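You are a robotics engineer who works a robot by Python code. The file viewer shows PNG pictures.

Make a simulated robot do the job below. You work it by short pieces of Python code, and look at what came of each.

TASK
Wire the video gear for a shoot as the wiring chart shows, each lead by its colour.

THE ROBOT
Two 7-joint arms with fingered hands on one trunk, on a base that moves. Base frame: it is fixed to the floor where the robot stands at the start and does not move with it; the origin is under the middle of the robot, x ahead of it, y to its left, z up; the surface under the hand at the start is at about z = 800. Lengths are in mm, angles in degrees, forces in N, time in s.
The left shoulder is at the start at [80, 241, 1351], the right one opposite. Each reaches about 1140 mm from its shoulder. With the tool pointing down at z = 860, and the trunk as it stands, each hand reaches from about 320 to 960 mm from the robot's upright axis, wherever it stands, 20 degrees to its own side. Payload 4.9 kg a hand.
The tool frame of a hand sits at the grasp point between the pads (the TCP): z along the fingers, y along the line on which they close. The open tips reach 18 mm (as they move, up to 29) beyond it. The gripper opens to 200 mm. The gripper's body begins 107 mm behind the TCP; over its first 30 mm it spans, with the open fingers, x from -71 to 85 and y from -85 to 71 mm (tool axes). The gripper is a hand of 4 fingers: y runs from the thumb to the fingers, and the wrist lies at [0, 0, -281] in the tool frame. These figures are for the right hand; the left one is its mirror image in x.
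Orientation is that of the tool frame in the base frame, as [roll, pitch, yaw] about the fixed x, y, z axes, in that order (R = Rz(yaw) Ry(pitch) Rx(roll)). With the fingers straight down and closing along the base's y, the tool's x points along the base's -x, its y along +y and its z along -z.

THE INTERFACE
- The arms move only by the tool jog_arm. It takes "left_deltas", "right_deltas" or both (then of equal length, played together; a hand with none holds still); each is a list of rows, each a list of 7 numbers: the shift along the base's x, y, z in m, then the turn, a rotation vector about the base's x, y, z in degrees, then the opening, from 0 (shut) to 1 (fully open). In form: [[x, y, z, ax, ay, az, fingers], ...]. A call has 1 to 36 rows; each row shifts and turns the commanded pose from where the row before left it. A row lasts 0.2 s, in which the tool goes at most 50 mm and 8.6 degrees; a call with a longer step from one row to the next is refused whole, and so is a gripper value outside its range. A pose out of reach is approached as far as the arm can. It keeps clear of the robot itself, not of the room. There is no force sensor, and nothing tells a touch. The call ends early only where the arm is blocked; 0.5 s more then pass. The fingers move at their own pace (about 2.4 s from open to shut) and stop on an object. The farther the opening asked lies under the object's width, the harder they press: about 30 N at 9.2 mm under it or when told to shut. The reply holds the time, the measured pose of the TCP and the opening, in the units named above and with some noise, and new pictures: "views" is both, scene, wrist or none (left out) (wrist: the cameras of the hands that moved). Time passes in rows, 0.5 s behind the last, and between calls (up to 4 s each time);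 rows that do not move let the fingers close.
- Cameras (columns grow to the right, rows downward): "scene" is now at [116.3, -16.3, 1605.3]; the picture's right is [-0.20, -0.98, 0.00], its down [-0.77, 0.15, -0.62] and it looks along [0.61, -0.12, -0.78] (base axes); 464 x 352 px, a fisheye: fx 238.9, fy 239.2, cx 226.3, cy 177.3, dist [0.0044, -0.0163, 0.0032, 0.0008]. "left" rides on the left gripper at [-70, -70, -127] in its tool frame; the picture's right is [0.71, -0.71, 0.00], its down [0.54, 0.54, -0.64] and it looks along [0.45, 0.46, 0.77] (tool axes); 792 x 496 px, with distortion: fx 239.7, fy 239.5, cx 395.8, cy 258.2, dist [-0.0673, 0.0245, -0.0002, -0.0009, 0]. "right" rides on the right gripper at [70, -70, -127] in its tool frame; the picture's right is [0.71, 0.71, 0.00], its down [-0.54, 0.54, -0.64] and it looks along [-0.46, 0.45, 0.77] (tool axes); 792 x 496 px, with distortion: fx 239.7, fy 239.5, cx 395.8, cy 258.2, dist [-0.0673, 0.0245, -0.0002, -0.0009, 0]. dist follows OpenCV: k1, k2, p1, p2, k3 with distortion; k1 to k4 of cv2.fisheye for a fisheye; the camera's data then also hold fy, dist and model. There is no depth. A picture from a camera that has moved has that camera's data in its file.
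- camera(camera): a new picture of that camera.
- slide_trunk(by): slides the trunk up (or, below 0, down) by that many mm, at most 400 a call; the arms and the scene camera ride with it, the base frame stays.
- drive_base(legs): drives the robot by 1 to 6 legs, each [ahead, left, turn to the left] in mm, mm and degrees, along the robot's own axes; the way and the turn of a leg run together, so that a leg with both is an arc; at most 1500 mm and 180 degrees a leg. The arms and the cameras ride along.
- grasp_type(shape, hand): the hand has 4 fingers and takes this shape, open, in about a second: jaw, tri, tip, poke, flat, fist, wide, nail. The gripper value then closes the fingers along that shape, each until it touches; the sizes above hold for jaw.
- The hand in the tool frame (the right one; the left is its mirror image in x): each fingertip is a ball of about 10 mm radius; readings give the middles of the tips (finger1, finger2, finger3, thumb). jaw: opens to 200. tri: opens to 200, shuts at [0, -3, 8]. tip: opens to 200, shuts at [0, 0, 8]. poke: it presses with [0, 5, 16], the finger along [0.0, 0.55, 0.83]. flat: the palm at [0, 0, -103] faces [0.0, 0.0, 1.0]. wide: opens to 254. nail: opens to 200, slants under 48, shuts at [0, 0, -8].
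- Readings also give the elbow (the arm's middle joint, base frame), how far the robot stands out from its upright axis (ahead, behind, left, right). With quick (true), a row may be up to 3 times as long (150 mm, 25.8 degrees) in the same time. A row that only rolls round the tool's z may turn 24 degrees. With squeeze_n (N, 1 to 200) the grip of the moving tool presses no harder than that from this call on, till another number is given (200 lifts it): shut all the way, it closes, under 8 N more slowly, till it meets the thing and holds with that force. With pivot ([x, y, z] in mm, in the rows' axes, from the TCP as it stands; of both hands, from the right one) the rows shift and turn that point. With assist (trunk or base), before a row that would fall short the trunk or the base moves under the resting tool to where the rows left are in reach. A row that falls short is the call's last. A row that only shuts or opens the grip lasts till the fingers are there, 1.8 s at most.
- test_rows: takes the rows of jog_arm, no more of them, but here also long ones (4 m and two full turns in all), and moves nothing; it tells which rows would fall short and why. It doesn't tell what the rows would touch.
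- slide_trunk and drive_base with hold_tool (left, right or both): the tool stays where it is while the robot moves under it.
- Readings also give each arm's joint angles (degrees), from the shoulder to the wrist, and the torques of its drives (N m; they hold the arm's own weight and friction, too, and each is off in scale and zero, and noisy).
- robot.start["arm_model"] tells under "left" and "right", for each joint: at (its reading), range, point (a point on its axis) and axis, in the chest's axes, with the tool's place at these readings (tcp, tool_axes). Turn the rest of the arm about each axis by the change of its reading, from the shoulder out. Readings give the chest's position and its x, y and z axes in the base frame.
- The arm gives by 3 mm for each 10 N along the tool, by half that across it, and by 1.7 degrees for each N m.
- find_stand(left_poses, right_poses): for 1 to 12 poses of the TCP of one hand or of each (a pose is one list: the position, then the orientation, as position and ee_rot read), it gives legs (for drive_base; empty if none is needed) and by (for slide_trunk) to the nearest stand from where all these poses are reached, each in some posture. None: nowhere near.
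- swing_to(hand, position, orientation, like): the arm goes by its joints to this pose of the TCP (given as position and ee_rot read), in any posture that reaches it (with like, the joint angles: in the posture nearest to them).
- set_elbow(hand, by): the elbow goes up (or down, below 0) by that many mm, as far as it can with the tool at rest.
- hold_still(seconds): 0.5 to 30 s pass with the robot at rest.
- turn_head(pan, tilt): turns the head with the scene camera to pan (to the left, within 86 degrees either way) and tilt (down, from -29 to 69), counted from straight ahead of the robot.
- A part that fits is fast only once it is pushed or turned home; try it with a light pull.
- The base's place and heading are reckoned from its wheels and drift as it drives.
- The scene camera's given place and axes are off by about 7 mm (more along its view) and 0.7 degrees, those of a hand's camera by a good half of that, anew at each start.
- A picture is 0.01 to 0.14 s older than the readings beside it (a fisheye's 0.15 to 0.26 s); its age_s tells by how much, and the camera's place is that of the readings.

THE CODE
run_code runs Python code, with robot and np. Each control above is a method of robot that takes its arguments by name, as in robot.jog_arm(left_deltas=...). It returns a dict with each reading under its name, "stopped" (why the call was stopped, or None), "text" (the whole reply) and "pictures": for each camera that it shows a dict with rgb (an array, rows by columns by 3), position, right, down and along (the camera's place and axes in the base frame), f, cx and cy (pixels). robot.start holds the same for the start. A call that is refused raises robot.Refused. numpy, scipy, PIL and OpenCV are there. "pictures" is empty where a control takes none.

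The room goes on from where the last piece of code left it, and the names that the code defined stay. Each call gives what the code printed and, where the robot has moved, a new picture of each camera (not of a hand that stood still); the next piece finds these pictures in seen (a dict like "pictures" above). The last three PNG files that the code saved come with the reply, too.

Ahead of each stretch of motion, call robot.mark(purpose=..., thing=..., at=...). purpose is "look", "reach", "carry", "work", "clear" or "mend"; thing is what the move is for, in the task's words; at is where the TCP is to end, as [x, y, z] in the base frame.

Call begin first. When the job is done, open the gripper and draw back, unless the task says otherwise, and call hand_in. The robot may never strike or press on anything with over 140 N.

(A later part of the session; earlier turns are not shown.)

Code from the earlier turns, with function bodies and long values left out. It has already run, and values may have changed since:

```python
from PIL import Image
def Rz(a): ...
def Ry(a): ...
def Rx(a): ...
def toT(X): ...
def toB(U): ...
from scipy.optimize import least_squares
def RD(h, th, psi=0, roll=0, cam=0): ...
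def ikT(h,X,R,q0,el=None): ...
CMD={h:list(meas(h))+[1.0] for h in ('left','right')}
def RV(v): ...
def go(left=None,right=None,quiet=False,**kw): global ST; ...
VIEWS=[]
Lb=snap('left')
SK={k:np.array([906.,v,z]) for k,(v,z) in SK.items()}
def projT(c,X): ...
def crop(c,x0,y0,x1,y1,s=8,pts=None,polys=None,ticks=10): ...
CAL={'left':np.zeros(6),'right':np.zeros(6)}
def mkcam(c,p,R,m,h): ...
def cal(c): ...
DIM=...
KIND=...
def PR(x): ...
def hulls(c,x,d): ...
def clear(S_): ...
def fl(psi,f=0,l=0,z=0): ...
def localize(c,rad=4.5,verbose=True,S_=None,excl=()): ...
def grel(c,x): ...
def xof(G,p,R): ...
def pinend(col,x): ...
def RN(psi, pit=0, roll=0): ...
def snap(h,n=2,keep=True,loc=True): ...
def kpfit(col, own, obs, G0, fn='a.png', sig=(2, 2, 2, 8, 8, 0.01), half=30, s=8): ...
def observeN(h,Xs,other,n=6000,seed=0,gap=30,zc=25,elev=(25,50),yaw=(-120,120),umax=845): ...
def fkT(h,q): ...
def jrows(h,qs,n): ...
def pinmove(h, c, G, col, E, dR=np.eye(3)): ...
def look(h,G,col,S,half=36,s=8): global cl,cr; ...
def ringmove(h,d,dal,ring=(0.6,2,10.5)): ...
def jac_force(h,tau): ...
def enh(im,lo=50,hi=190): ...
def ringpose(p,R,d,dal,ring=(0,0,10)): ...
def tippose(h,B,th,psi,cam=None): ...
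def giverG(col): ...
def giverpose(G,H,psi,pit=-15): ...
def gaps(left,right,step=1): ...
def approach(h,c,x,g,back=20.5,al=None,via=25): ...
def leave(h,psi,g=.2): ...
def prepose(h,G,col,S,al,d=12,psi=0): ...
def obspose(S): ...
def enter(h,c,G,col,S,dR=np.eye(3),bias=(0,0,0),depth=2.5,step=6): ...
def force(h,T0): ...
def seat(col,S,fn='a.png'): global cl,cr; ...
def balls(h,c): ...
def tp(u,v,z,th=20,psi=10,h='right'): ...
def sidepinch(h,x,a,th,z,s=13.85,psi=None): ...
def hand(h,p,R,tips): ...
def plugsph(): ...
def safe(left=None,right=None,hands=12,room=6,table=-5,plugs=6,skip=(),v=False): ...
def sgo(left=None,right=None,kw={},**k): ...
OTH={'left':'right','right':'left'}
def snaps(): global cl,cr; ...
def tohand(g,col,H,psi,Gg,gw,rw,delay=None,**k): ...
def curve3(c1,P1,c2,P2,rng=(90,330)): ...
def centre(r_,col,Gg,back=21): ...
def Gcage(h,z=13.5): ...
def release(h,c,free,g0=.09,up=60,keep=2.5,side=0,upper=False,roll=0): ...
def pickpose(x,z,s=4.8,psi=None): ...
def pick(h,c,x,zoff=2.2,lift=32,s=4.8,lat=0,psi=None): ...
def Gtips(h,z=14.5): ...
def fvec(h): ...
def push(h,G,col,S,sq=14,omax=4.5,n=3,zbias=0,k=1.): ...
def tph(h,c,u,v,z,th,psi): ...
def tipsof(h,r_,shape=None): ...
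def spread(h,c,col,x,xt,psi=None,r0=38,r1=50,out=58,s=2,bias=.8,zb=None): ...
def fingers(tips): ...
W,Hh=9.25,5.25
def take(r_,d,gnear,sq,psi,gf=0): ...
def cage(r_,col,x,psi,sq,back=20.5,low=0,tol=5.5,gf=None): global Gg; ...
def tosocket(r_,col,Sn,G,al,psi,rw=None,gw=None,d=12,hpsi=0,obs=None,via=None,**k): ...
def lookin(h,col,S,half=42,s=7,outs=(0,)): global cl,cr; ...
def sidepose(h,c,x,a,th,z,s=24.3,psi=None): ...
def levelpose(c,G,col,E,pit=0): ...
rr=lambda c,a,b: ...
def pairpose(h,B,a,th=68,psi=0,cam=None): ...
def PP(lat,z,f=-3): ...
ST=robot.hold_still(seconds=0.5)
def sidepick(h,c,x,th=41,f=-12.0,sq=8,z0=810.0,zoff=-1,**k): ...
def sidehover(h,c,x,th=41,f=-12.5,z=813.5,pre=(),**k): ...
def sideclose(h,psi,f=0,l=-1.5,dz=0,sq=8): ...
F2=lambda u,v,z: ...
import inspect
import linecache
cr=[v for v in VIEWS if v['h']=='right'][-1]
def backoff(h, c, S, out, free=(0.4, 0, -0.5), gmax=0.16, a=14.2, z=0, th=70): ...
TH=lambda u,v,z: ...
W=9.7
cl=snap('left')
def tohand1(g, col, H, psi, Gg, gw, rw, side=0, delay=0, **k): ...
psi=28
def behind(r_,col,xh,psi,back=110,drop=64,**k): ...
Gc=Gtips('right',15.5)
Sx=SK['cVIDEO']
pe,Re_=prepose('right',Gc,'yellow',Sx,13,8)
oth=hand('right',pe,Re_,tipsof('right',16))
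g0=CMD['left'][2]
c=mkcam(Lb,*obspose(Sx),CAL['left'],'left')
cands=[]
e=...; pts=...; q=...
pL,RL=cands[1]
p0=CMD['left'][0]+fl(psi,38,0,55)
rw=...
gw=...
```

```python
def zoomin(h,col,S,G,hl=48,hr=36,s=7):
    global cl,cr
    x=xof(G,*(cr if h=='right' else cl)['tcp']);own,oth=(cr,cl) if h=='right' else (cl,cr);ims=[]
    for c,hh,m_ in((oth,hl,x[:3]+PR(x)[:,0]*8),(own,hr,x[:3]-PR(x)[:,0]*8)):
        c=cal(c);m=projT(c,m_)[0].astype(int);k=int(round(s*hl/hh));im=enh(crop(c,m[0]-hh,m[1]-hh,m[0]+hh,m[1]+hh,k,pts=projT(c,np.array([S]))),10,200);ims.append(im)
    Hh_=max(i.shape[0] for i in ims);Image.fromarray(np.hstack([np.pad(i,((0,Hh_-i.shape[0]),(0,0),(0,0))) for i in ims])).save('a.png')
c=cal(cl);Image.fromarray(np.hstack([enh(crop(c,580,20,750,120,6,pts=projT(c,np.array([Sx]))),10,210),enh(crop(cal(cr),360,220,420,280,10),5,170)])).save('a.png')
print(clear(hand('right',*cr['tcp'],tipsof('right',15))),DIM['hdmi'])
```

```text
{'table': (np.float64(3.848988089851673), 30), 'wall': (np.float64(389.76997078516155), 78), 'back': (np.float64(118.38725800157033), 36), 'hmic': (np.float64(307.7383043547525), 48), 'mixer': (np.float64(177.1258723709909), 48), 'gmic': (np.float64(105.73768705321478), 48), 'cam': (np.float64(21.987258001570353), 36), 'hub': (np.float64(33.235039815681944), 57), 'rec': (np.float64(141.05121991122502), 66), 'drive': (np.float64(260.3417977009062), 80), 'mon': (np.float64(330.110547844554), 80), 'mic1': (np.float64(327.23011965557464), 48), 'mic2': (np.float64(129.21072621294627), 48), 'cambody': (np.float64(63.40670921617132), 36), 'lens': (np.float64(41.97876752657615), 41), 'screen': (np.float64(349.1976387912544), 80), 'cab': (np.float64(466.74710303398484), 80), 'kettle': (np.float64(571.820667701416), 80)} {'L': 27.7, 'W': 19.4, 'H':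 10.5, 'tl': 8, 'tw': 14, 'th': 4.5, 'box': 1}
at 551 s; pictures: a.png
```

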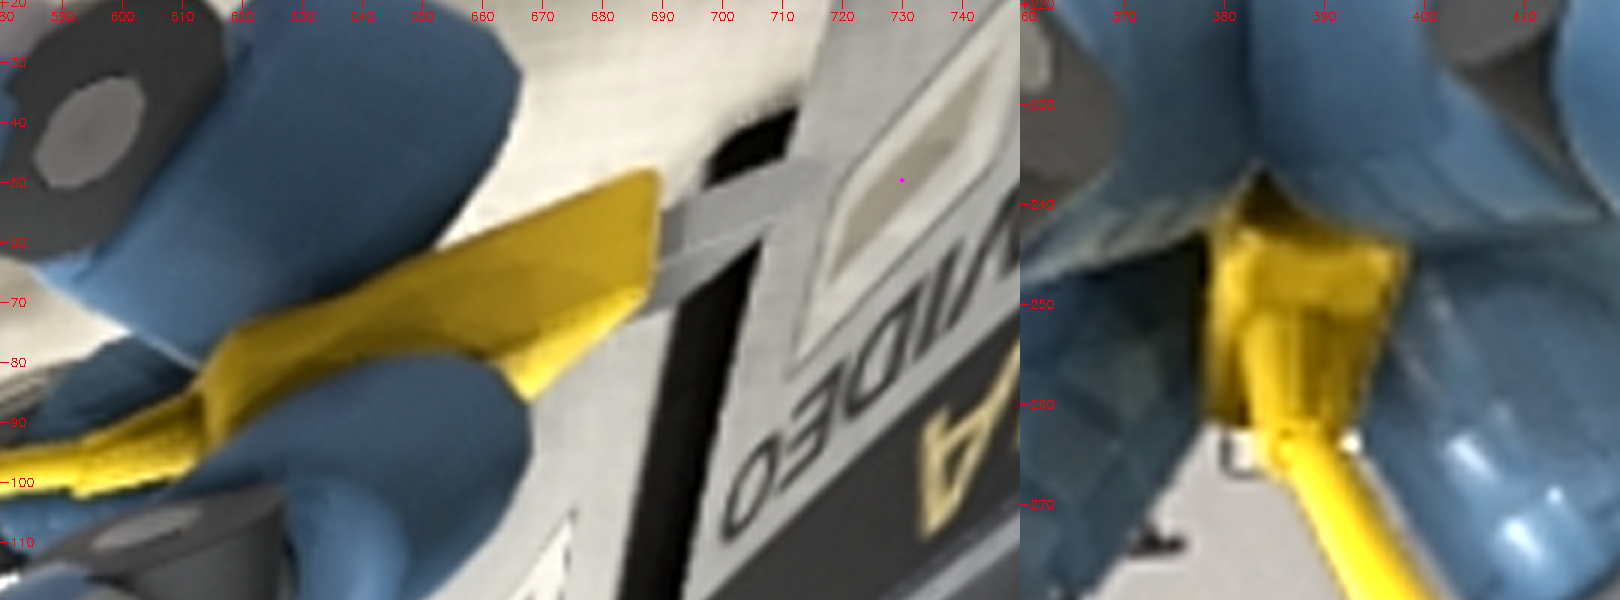

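```python
col='yellow';S=Sx
x1,G1=kpfit(col,cr,[(cl,(0,W,-Hh),(689.7,47),.8),(cl,(0,W,Hh),(687.5,68),.8),(cl,(-27.7,W,-Hh),(616.5,75),.9),(cl,(-27.7,W,Hh),(614,93.5),1),(cl,-38.7,(592.5,98.3),.8),(cl,(7,7,-2.25),(712,46),1.2),(cl,(0,7,-2.25),(690,55),1.5),(cr,(-27.7,-W,Hh),(380.5,243.3),.7),(cr,(-27.7,-W,-Hh),(398.8,244),.6),(cr,(-27.7,W,-Hh),(393,263),1),(cr,(-27.7,W,Hh),(378.3,262.3),1),(cr,-38.7,(386,265),1)],Gc,sig=(4,4,3,8,8,10),half=50,s=6)
print(pinend(col,x1)-S,'\n',(balls('right',cr)-x1[:3])@PR(x1))
```

```text
res [ 0.45 -0.27  0.51  0.08 -0.2   0.07  0.79 -0.17 -0.95  0.15 -0.4   0.2  -0.76  0.28  0.63 -0.58 -0.72 -0.2  -0.17  0.59 -0.16  0.42  0.77  0.06] plug [873.99 306.27 847.15  -2.72  -8.54   9.46] 
 in hand: centre [-3.63  4.7  13.03] axis [-2.04 -8.35 99.63] pin end [-4.07  2.87 34.79] | pin at [895.58 305.24 843.9 ]
[-9.01  6.26  4.66] 
 [[ -7.63 -16.93  -3.81]
 [ -6.     3.43 -13.02]
 [ -6.56   4.95  13.04]
 [ -6.36 -13.92  13.21]]
at 551 s; pictures: a.png
```

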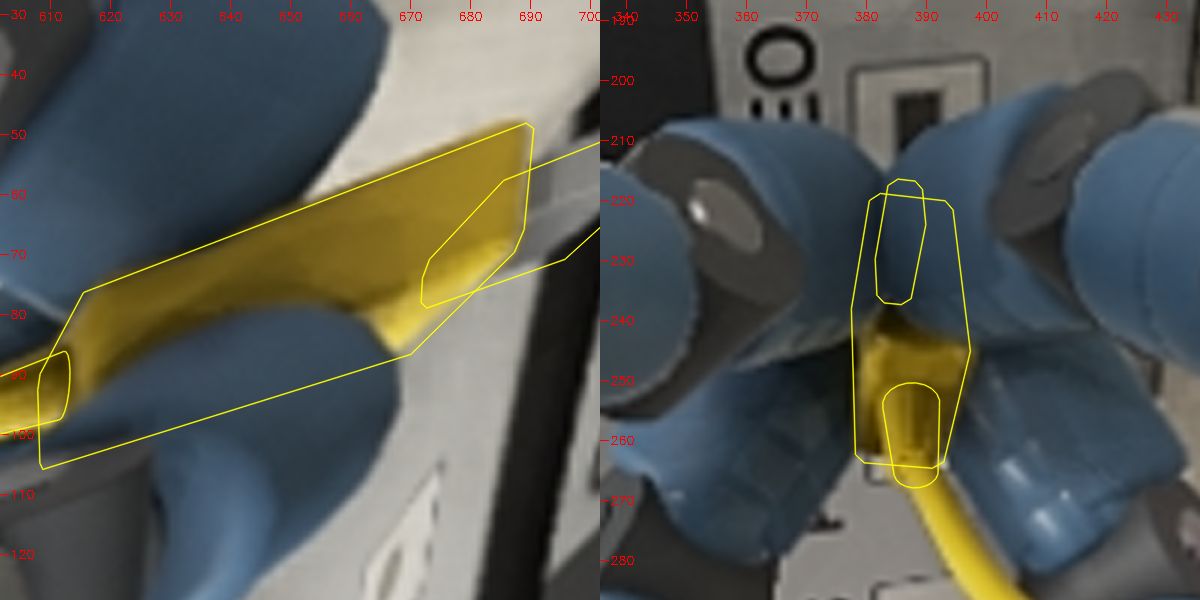

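```python
Gc=G1;h='right'
def options(h,c,G,col,S,opts):
    for yaw,ro,ti in opts:
        dR=Rz(yaw)@Rx(ro)@Ry(ti);pa,Ra=pinmove(h,c,G,col,S+[-3,0,0],dR);t=np.array(ST[h+'_fingertips']);r=np.hypot(t[:,0],t[:,1])
        print((yaw,ro,ti),'table %.1f %d'%clear(hand(h,pa+c['off'],Ra,tipsof(h,r)))['table'],xof(G,pa+c['off'],Ra))
options(h,cr,Gc,col,S,[(2.5,0,2),(2.5,-5,4),(2.5,-6,6),(2.5,-9,7)])
dR=Rz(2.5)@Rx(-6)@Ry(5)
pa,Ra=pinmove(h,cr,Gc,col,S+[-3,0,0],dR)
robot.mark(purpose='work',thing='yellow plug into VIDEO of the camera',at=toB(pa+[8,0,0]).tolist())
go(right=[(pa,Ra,None,4,3)],quiet=True)
C=snaps();x=xof(Gc,*cr['tcp']);print(x,pinend(col,x)-S,fvec(h).round(1),ST['right_fingertips'])
c=cal(cl);Image.fromarray(np.hstack([enh(crop(c,600,15,760,115,6,pts=projT(c,np.array([Sx])),polys=hulls(c,x,DIM['hdmi'])),10,210),enh(crop(cal(cr),360,220,420,280,10,polys=hulls(cal(cr),x,DIM['hdmi'])),5,170)])).save('a.png')
```

```text
(2.5, 0, 2) table 1.4 30 [880.08 299.11 843.22  -0.11 -10.77   9.6 ]
(2.5, -5, 4) table 1.1 30 [880.21 299.52 843.85  -1.24 -12.49   4.39]
(2.5, -6, 6) table 3.4 30 [880.38 299.69 844.57  -1.71 -14.41   3.22]
(2.5, -9, 7) table 3.0 30 [880.47 300.02 844.84  -2.65 -15.15   0.04]
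left off [ 0.09 -2.74 -0.7 ] [ 0.06  0.19 -0.01] 4 sockets
right off [2.18 1.58 0.32] [ 0.03 -0.16 -0.27] 7 sockets
[880.42 299.66 842.1   -1.84 -13.26   3.33] [-2.91 -0.   -2.15] [ 2.2  3.4 -1.7] [[12.6, -1.2, 5.2], [1.1, 17.8, 8.2], [-15.0, -2.6, 5.6], [0.4, -13.5, 5.2]]
at 552 s; pictures: scene, right, a.png
```

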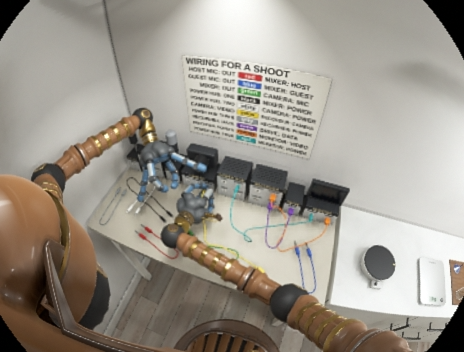

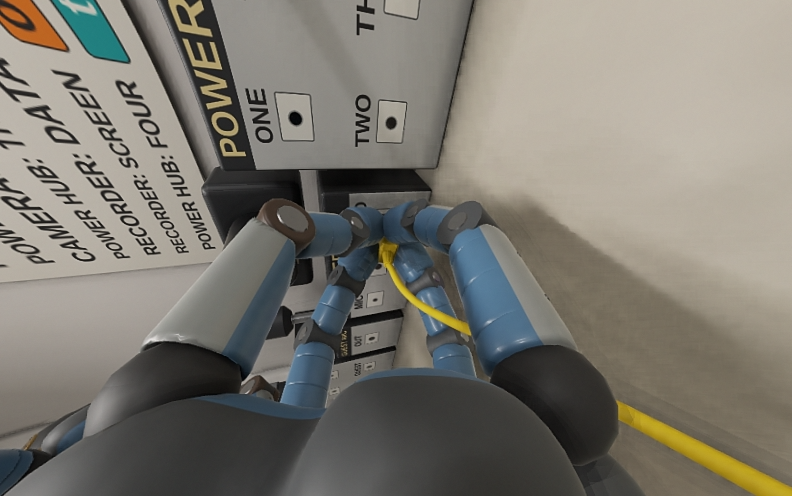

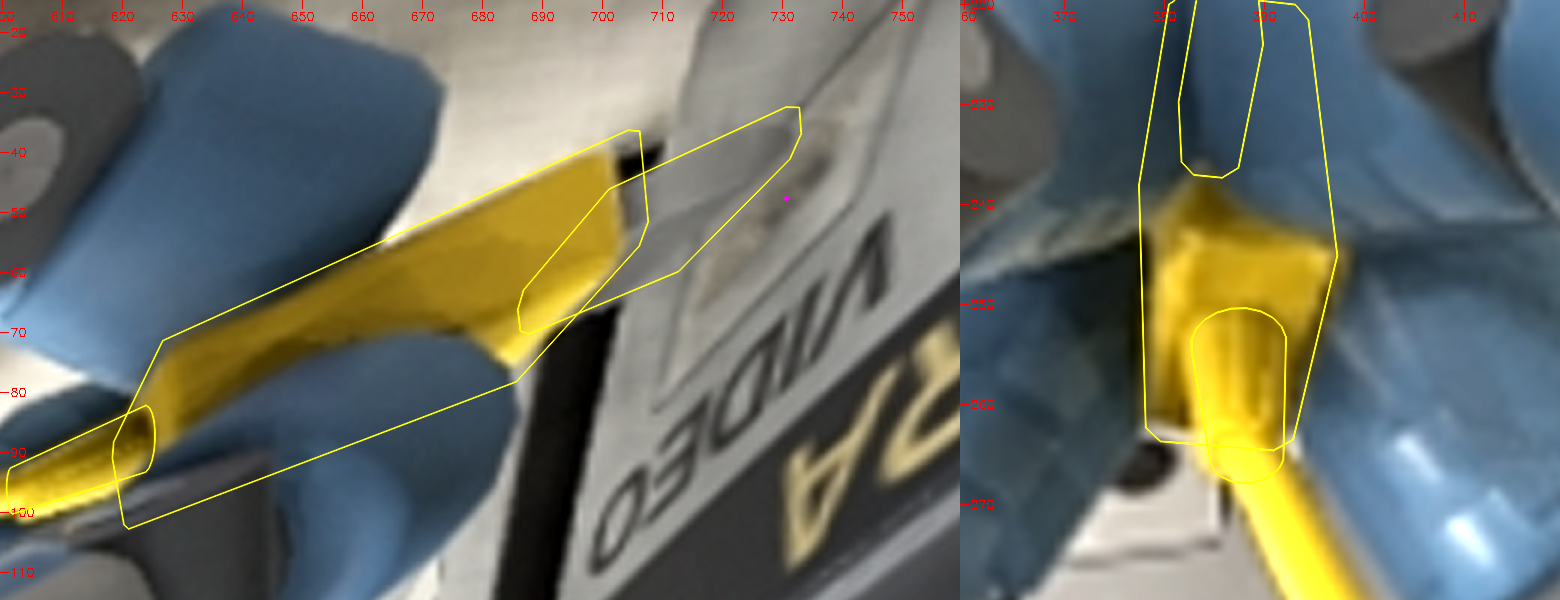

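```python
cl=snap('left',n=4);c=cal(cl)
hole=np.array([S+[0,a*7,b*2.25] for a in(1,-1) for b in(1,-1)])
Image.fromarray(enh(crop(c,670,15,760,90,12,pts=projT(c,np.r_[[S],hole])),30,200)).save('a.png');print(cl['ob'] if len(str(cl['ob']))<600 else [o[0] for o in cl['ob']])
```

```text
left off [ 0.24 -3.71 -0.85] [0.09 0.2  0.  ] 4 sockets
[('cVIDEO', array([731.34,  46.69])), ('ONE', array([655.38, 190.02])), ('TWO', array([665.07, 123.81])), ('THREE', array([641.58, 154.25]))]
at 552 s; pictures: a.png
```

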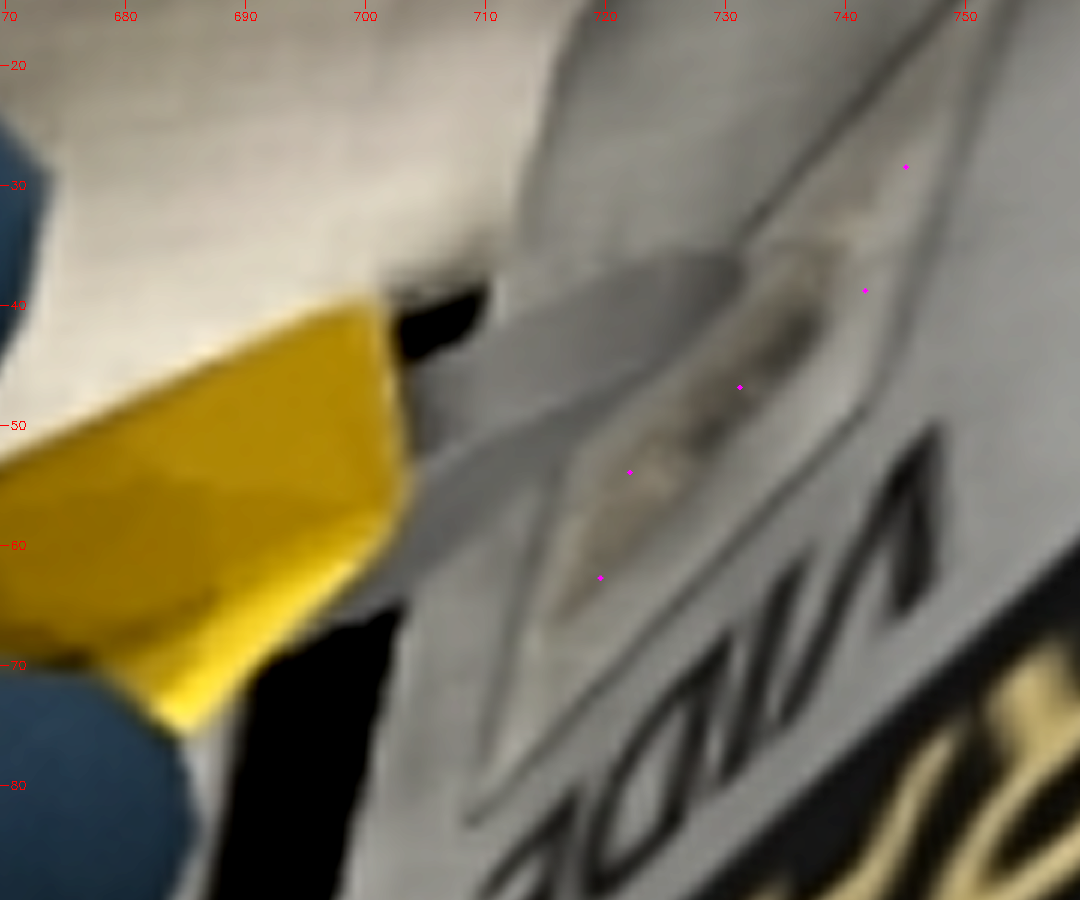

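```python
def reloc(c,name,px):
    p0,R0_=c['tcp0'];h=c['h'];ob=[o for o in c['ob'] if o[0]!=name]+[(name,np.array(px,float))]*2
    XX=np.array([SK[k] for k,_ in ob]);U=np.array([u for _,u in ob])
    f=lambda y:np.r_[(projT(mkcam(c,p0+y[:3],RV(y[3:])@R0_,CAL[h],h),XX)-U).ravel()/.3,y/[1.2,1.2,1.2,.12,.12,.12]]
    y=least_squares(f,np.zeros(6)).x;c['tcp']=(p0+y[:3],RV(y[3:])@R0_);c['off']=c['tcp'][0]-c['cmd'][0];print('off',c['off'])
reloc(cl,'cVIDEO',(728.2,51))
x1,G1=kpfit(col,cr,[(cl,(0,W,-Hh),(701.7,38.5),.8),(cl,(0,W,Hh),(704.2,58),.8),(cl,(-27.7,W,-Hh),(626.5,72),.9),(cl,(8,6,0),(731.3,38.5),1),(cl,(0,7,2.25),(704,55),1.5),(cr,(-27.7,-W,Hh),(380.3,243.3),.7),(cr,(-27.7,-W,-Hh),(398.8,244),.6),(cr,(-27.7,W,-Hh),(393,263),1),(cr,(-27.7,W,Hh),(378.3,262.3),1),(cr,-38.7,(386,265),1)],Gc,sig=(1.5,1.5,1.5,3,3,3),half=60,s=6)
print(pinend(col,x1)-S)
```

```text
off [-0.41  1.03 -0.24]
res [ 0.75 -0.33  0.46 -0.48 -0.05  0.34 -1.01  0.45 -0.65  0.11  0.63 -0.61 -0.83 -0.22 -0.23  0.7  -0.23  0.53  0.72  0.04] plug [880.29 299.9  842.3   -0.71 -13.14   3.68] 
 in hand: centre [-3.91  4.73 12.84] axis [-3.68 -7.32 99.66] pin end [-4.72  3.13 34.61] | pin at [901.57 299.64 837.34]
[-3.02  0.66 -1.91]
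at 552 s; pictures: a.png
```

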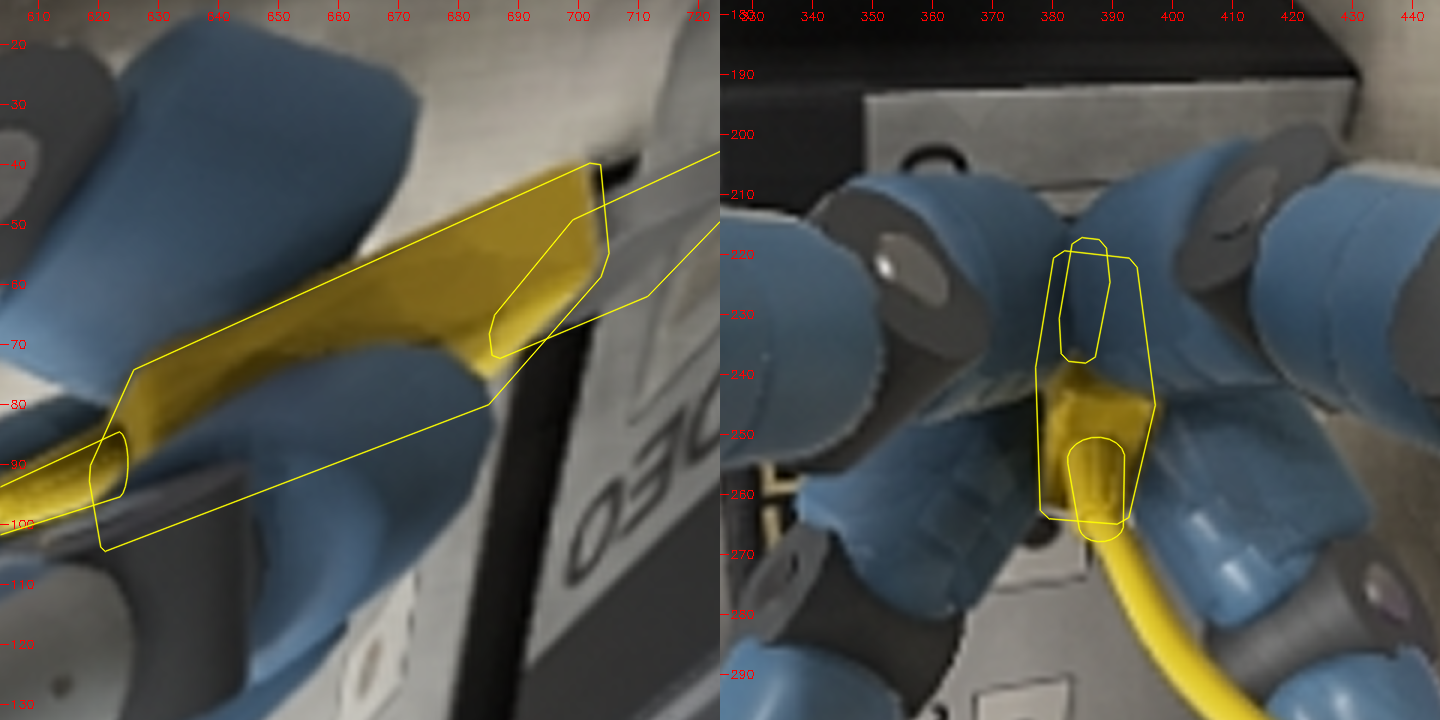

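```python
Gc=G1
def enter2(h,c,G,col,S,depth=2.6,bias=(0,0,-.3),dR=np.eye(3)):
    S=S+np.array(bias,float);pa,Ra=pinmove(h,c,G,col,S+[-1.6,0,.2],dR)
    go(**{h:[(pa,Ra,None,3,2.5)]},quiet=True);c=snap(h,n=3)
    e=pinend(col,xof(G,*c['tcp']))-S;print('before entry',e)
    pb,Rb=pinmove(h,c,G,col,S+[depth,0,-.3]);k=np.array([0,-e[1],-e[2]]).clip(-1,1)*.4
    go(**{h:[(pb+k+[-depth-.9,0,.4],Rb,None,2),(pb+k,Rb,None,1.8)]},quiet=True)
def snaps():
    global cl,cr
    cl=snap('left');cr=snap('right');return {'left':cl,'right':cr}
EXCL=set()
src=inspect.getsource(localize).replace('if k in DONE or k in excl:','if k in DONE or k in excl or k in EXCL:');exec(src)
EXCL={'cVIDEO'}
enter2(h,cr,Gc,col,S)
lookin(h,col,S,half=60,s=5);print(pinend(col,xof(Gc,*cr['tcp']))-S)
```

```text
Traceback (most recent call last):
  File "code307", line 14, in <module>
    enter2(h,cr,Gc,col,S)
    ~~~~~~^^^^^^^^^^^^^^^
  File "code307", line 4, in enter2
    go(**{h:[(pa,Ra,None,3,2.5)]},quiet=True);c=snap(h,n=3)
                                                ~~~~^^^^^^^
  File "code64", line 12, in snap
    if loc: localize(c,verbose=False);c['off']=c['tcp'][0]-CMD[h][0];print(h,'off',c['off'],rv(c['tcp'][1]@CMD[h][1].T),len(c.get('ob',[])),'sockets')
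            ~~~~~~~~^^^^^^^^^^^^^^^^^
TypeError: 'numpy.ndarray' object is not callable
at 553 s; pictures: scene
```

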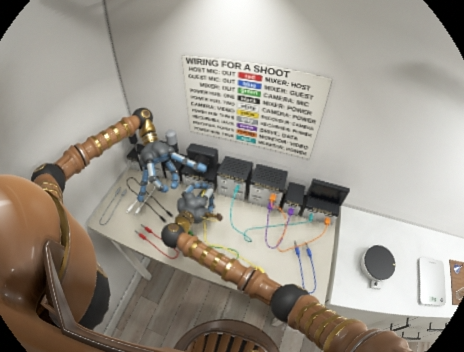

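```python
import ast
def restore(name):
    ks=sorted([k for k in linecache.cache if k.startswith('code') and k[4:].isdigit()],key=lambda k:-int(k[4:]))
    for k in ks:
        s_=''.join(linecache.cache[k][2])
        if 'def '+name+'(' in s_:
            for nd in ast.parse(s_).body:
                if isinstance(nd,ast.FunctionDef) and nd.name==name:
                    exec(compile(ast.Module([nd],[]),k,'exec'),globals());print('restored',name,k);return
restore('hole')
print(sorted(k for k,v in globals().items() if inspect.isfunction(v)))
cr=snap('right',n=3);print(pinend(col,xof(Gc,*cr['tcp']))-S)
```

```text
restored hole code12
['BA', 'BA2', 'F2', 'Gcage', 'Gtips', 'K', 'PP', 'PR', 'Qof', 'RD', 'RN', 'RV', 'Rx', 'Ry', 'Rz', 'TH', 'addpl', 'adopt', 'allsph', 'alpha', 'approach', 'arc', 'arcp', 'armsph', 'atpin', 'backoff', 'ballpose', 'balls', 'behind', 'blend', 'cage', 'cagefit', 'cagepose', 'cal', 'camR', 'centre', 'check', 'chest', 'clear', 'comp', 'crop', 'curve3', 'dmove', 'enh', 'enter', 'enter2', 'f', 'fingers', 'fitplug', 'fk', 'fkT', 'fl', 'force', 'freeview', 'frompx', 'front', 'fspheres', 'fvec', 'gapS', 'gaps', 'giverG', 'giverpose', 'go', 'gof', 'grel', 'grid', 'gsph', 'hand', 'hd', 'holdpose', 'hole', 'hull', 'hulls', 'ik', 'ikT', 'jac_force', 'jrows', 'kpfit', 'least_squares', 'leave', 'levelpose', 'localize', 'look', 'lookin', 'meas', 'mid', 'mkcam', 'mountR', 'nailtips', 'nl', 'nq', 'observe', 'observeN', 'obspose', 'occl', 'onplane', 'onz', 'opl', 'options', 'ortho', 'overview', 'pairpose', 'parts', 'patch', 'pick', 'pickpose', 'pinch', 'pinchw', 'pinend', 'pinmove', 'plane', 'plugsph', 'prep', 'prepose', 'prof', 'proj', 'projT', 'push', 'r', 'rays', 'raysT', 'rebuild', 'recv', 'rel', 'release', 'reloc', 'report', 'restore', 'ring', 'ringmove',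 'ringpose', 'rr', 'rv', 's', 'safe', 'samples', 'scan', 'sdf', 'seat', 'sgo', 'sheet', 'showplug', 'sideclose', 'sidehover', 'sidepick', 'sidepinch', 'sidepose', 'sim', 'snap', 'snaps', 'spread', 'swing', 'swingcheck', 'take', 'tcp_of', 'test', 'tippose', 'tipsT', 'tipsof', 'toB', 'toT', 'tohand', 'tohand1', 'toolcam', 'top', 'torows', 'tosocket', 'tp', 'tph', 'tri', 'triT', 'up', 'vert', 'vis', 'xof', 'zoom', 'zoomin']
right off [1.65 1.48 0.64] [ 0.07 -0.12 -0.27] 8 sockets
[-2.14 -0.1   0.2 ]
at 553 s; pictures: none, as the robot has not moved
```

```python
pb,Rb=pinmove(h,cr,Gc,col,S+[2.6,0,-.6])
go(right=[(pb+[-3.3,0,.4],Rb,None,2),(pb,Rb,None,1.8)],quiet=True)
lookin(h,col,S,half=60,s=5);print(pinend(col,xof(Gc,*cr['tcp']))-S)
```

```text
left off [-0.13 -0.68 -0.46] [ 0.01  0.11 -0.21] 1 sockets
right off [-0.39  1.86  0.75] [ 0.05 -0.07 -0.04] 8 sockets
force [-4.5  0.2  0.1] ring [-26.9  -5.4   7.9] r [12.7 16.9 15.2 13.5] tilt 17.8
[ 0.53  0.52 -0.52]
at 554 s; pictures: scene, a.png
```

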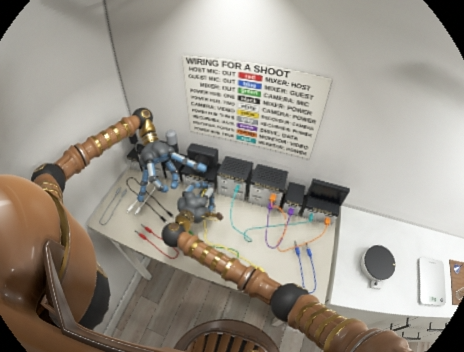

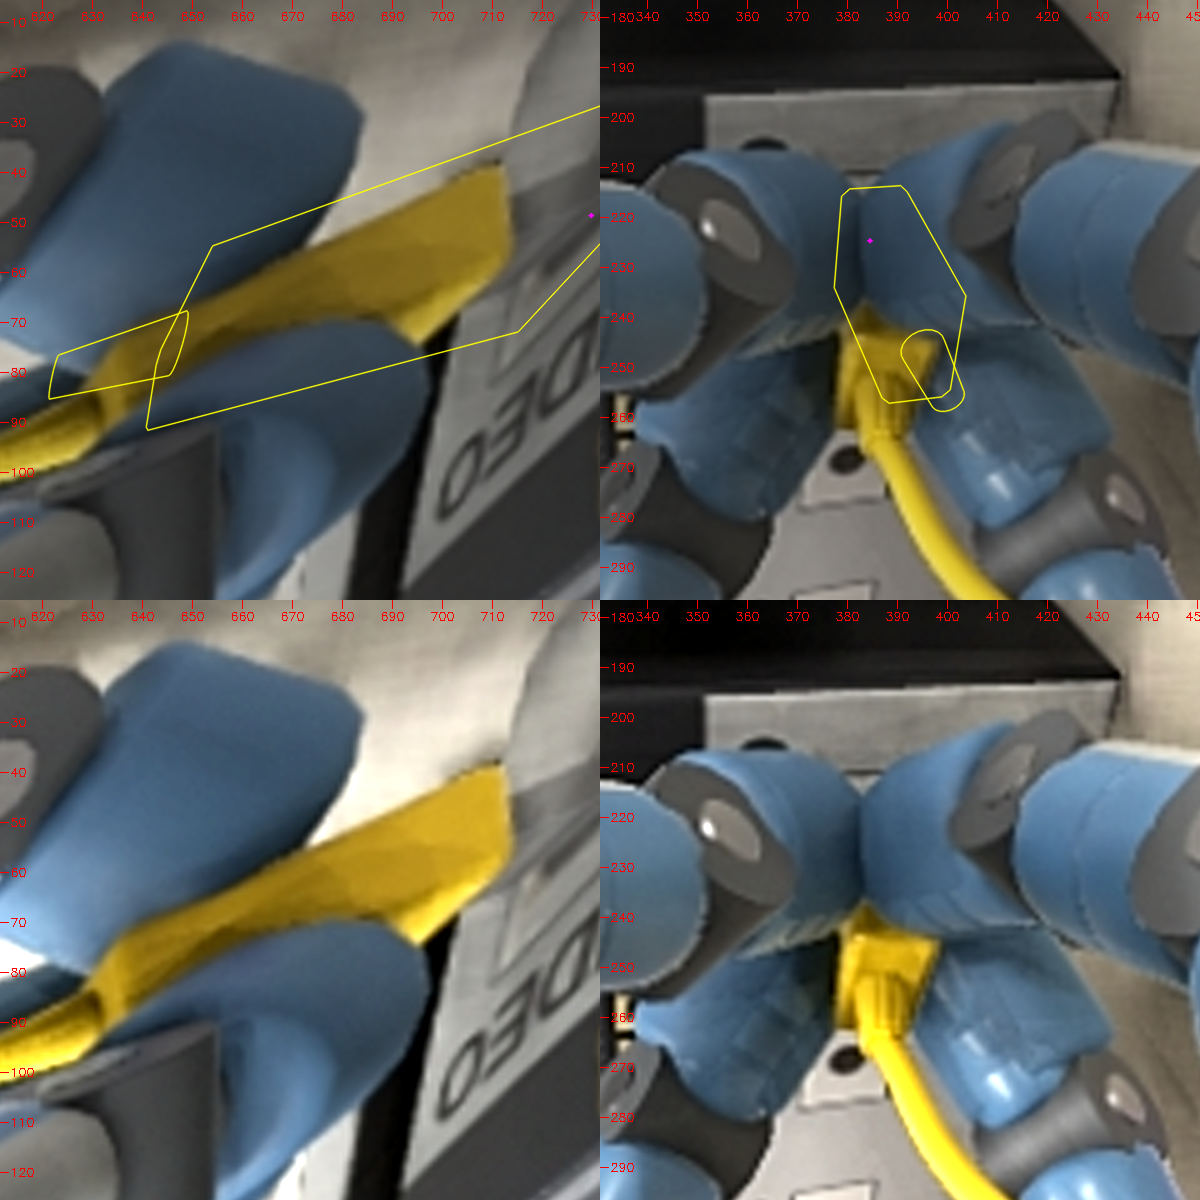

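```python
def lookin(h,col,S,depth=None,fresh=True,m=14):
    global cl,cr
    C=snaps() if fresh else {'left':cl,'right':cr};ims=[];d=DIM[KIND[col]];xs=np.r_[S-[13.85+(0 if depth is None else d['tl']-depth),0,0],0,0,0]
    for c,Wd in ((C[OTH[h]],1000),(C[h],560)):
        c=cal(c);P_=projT(c,np.array([S+[0,a*12,b*8] for a in(1,-1) for b in(1,-1)]+[xs[:3]+[-25,a*10,b*8] for a in(1,-1) for b in(1,-1)]))
        lo=(P_.min(0)-m*.5).astype(int);hi=(P_.max(0)+m*.5).astype(int);k=max(2,int(min(Wd/(hi[0]-lo[0]),600/(hi[1]-lo[1]))));b=(lo[0],lo[1],hi[0],hi[1],k)
        ims.append(np.vstack([crop(c,*b,polys=hulls(c,xs,d)[:2],pts=projT(c,np.array([S]))),enh(crop(c,*b),10,200)]))
    H_=max(i.shape[0] for i in ims);Image.fromarray(np.hstack([np.pad(i,((0,H_-i.shape[0]),(0,0),(0,0))) for i in ims])).save('a.png');t=np.array(ST[h+'_fingertips'])
    print('force',fvec(h).round(1),'ring',(balls(h,C[h])-S).mean(0).round(1),'r',np.hypot(t[:,0],t[:,1]).round(1),'tilt %.1f'%np.degrees(np.arcsin(-C[h]['tcp'][1][2,2])))
reloc(cl,'cVIDEO',(728.2,51))
lookin(h,col,S,depth=1,fresh=False)
```

```text
off [-0.58  1.44 -0.18]
force [-4.5  0.2  0.1] ring [-26.9  -5.4   7.9] r [12.7 16.9 15.2 13.5] tilt 17.8
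at 554 s; pictures: a.png
```

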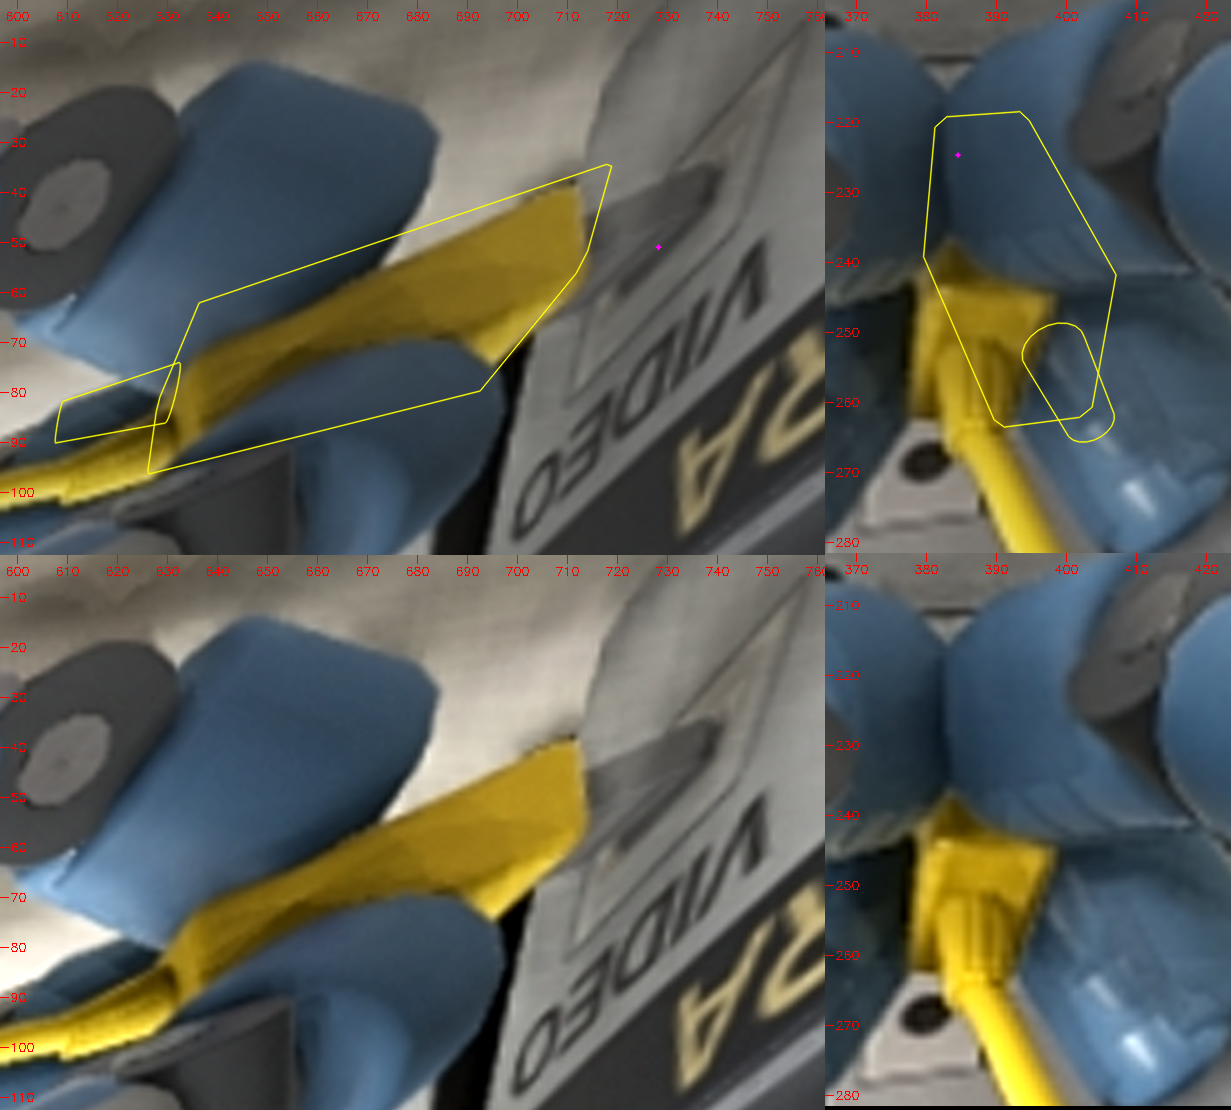

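```python
p,R,g=CMD[h];POSE_L=cl['tcp']
go(right=[(p+[2,-.6,-.6],R,None,1.4),(*ringpose(p,R,[3.4,-1.4,-5.2],2.8),None,1.3,2)],squeeze_n=9,quiet=True)
lookin(h,col,S,depth=1)
```

```text
left off [-0.21 -0.89 -0.32] [ 0.01  0.11 -0.22] 1 sockets
right off [-2.13  2.44  2.79] [-0.09 -0.45  0.25] 7 sockets
force [-8.3 -0.1  6.1] ring [-25.4  -6.1   5.1] r [12.  16.6 15.1 11.3] tilt 20.3
at 556 s; pictures: scene, a.png
```

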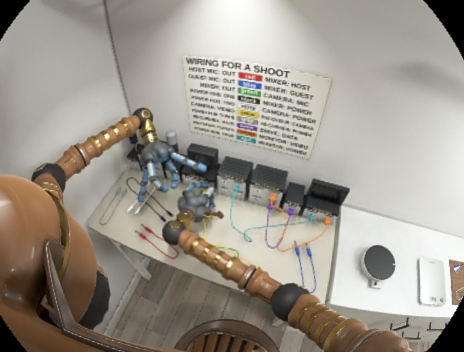

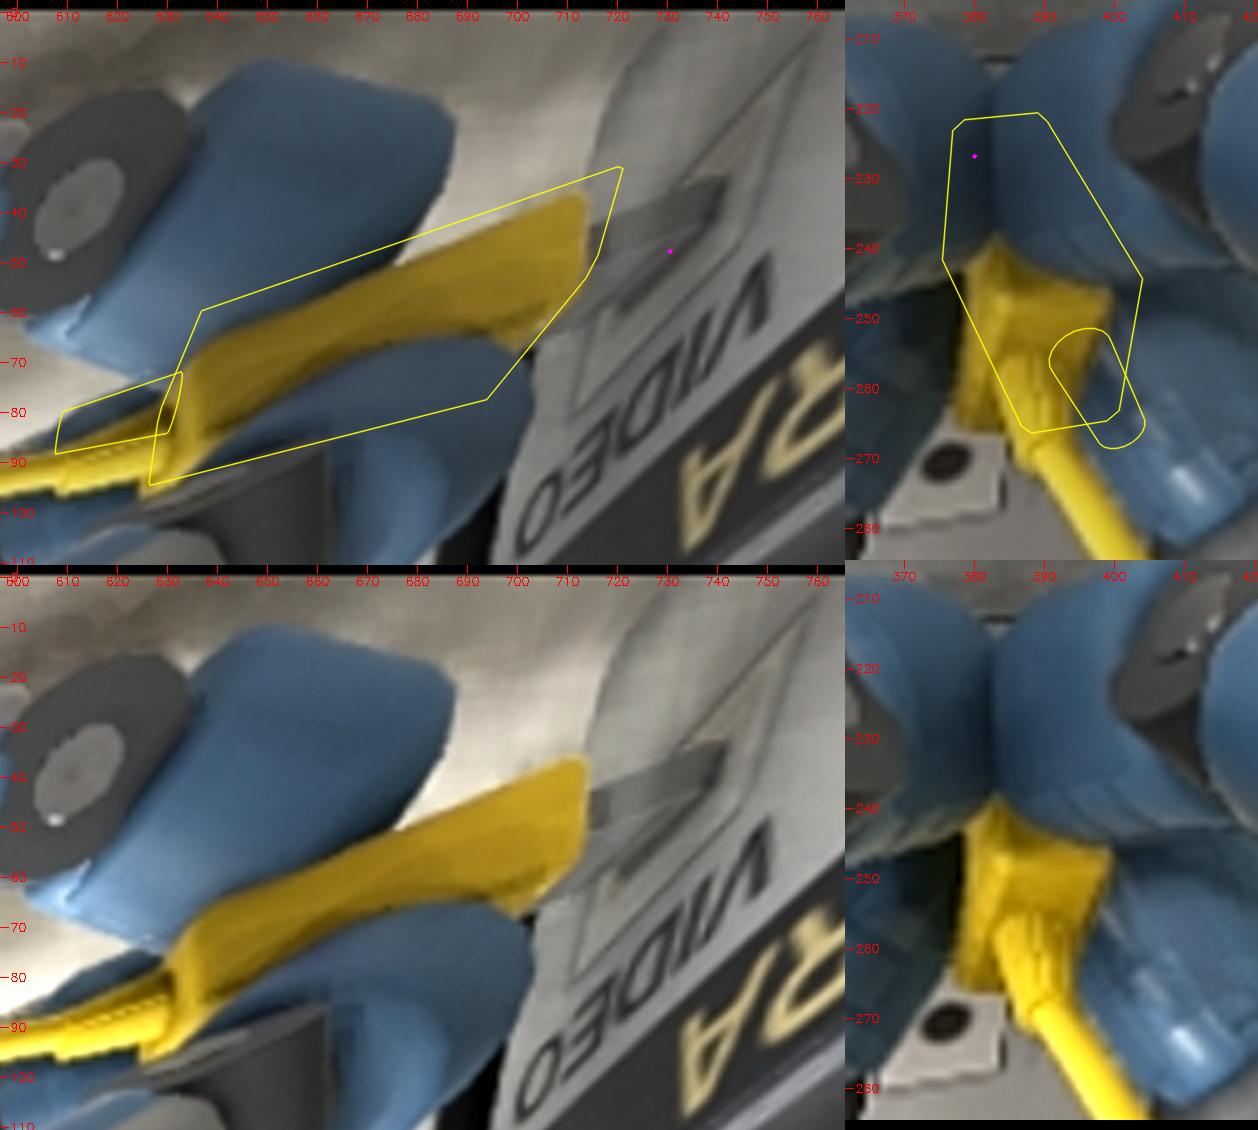

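```python
import cv2
REF={}
def setref(c,name,px,box): REF[c['h']]=dict(im=c['rgb'].mean(2).astype(np.float32),name=name,px=np.array(px,float),box=box,cmd=c['cmd'][0].copy(),ob=[o for o in c['ob']],tcp=c['tcp'])
def track(c):
    r_=REF.get(c['h'])
    if r_ is None or np.abs(r_['cmd']-c['cmd'][0]).max()>.01: return
    x0,y0,x1_,y1=r_['box'];M=np.array([[1,0,x0],[0,1,y0]],np.float32)
    _,M=cv2.findTransformECC(r_['im'][y0:y1,x0:x1_],c['rgb'].mean(2).astype(np.float32),M,cv2.MOTION_TRANSLATION,(3,60,1e-5),None,3)
    d=M[:,2]-[x0,y0];c['ob']=[(k,u+d*.6) for k,u in r_['ob']];print('shift',d,end=' ');reloc(c,r_['name'],r_['px']+d)
def snaps():
    global cl,cr
    cl=snap('left');cr=snap('right');track(cl);track(cr);return {'left':cl,'right':cr}
lv=[v for v in VIEWS if v['h']=='left'];setref(lv[-3],'cVIDEO',(728.2,51),(722,52,770,110))
p,R,g=CMD[h]
go(right=[(*ringpose(p,R,[1.6,-.6,-3.2],1.7),None,1.3,2),(*ringpose(p,R,[3.6,-1.2,-3.6],2.2),None,1.1,2)],squeeze_n=14,quiet=True)
lookin(h,col,S,depth=3);print(balls(h,cr)-S)
```

```text
left off [-0.68 -0.43 -0.14] [-0.    0.07 -0.21] 1 sockets
right off [-3.55  3.37  4.71] [ 0.16 -0.41  0.36] 7 sockets
shift [ 4.16 -2.53] off [-1.77  2.71  0.72]
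force [-14.6  -5.   11.9] ring [-23.7  -6.4   4.1] r [10.3 16.3 15.3 11.3] tilt 22.5
[[-26.89 -14.94  -1.39]
 [-27.86   1.51 -10.09]
 [-19.56   1.31  16.22]
 [-20.69 -13.63  11.82]]
at 557 s; pictures: scene, a.png
```

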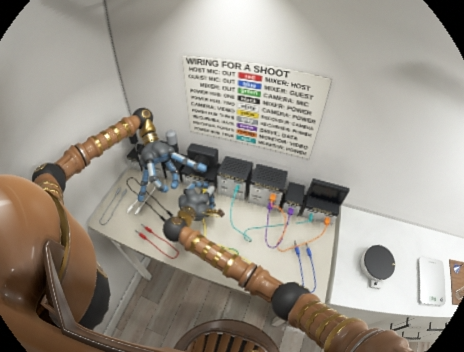

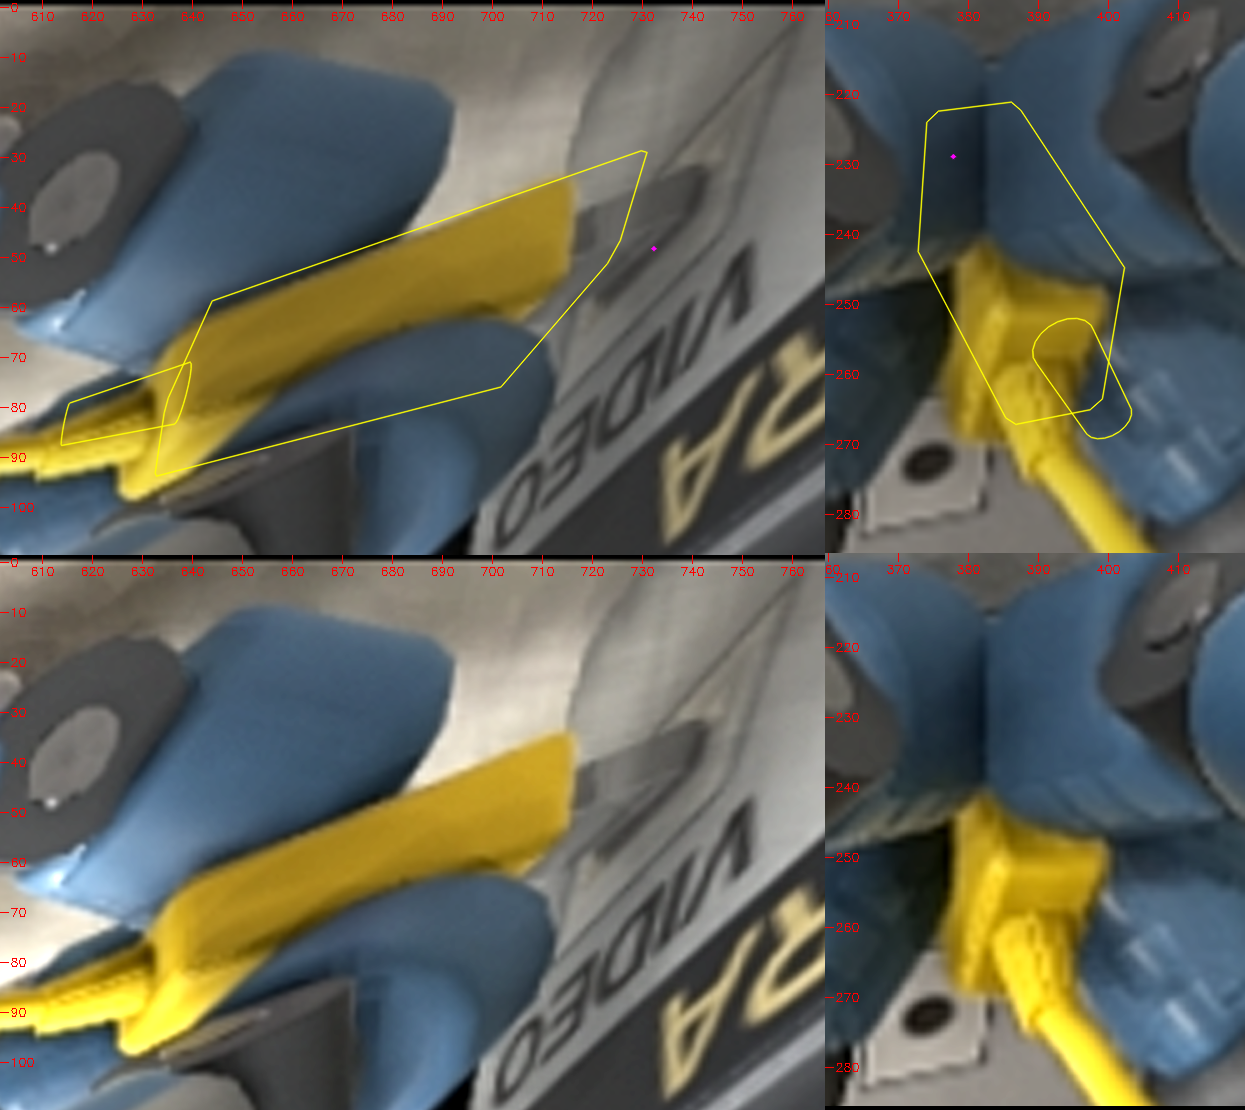

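```python
x0=np.r_[S-[21,0,-2],0,-5,2]
x1,G1=kpfit(col,cr,[(cl,(0,W,-Hh),(716.3,33.3),.8),(cl,(0,W,Hh),(715.7,52.5),.8),(cl,(-27.7,W,-Hh),(636,65),.9),(cl,(-27.7,W,Hh),(633.5,82),1),(cl,(-27.7,-W,Hh),(625.5,99),.8),(cl,-38.7,(609,90.5),.8),(cr,(-27.7,-W,Hh),(383.3,250),.7),(cr,(-27.7,-W,-Hh),(400.3,248),.6),(cr,(-27.7,W,Hh),(381.5,270),1),(cr,-38.7,(390.5,273),1)],grel(cr,x0),sig=(3,3,3,8,8,8),half=60,s=6)
print(pinend(col,x1)-S,'\n',(balls('right',cr)-x1[:3])@PR(x1));t=np.array(ST['right_fingertips'])
print(clear(hand(h,*cr['tcp'],t))['table'],clear(hand(h,*cr['tcp'],tipsof(h,np.hypot(t[:,0],t[:,1]))))['table'])
Image.fromarray(enh(crop(cal(cl),400,0,680,150,4,ticks=20),10,220)).save('b.png')
```

```text
res [ 0.17 -0.27 -0.08  0.17 -0.14  0.12  0.91 -0.09  0.28  0.78 -0.41  0.42  0.38 -0.08 -0.25  0.48 -0.14  0.31  1.29 -0.3 ] plug [882.51 299.03 841.05  -2.18  -7.73   0.54] 
 in hand: centre [-4.37  4.86  7.37] axis [-11.68 -23.23  96.56] pin end [-6.92 -0.22 28.47] | pin at [904.14 298.21 838.11]
[-0.44 -0.78 -1.14] 
 [[ -3.77 -15.2   -3.59]
 [ -4.18   1.12 -12.58]
 [  0.51   1.5   14.61]
 [  0.55 -13.52  10.31]]
(np.float64(-3.045115552775883), 30) (np.float64(2.1030332018360696), 30)
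at 557 s; pictures: a.png, b.png
```

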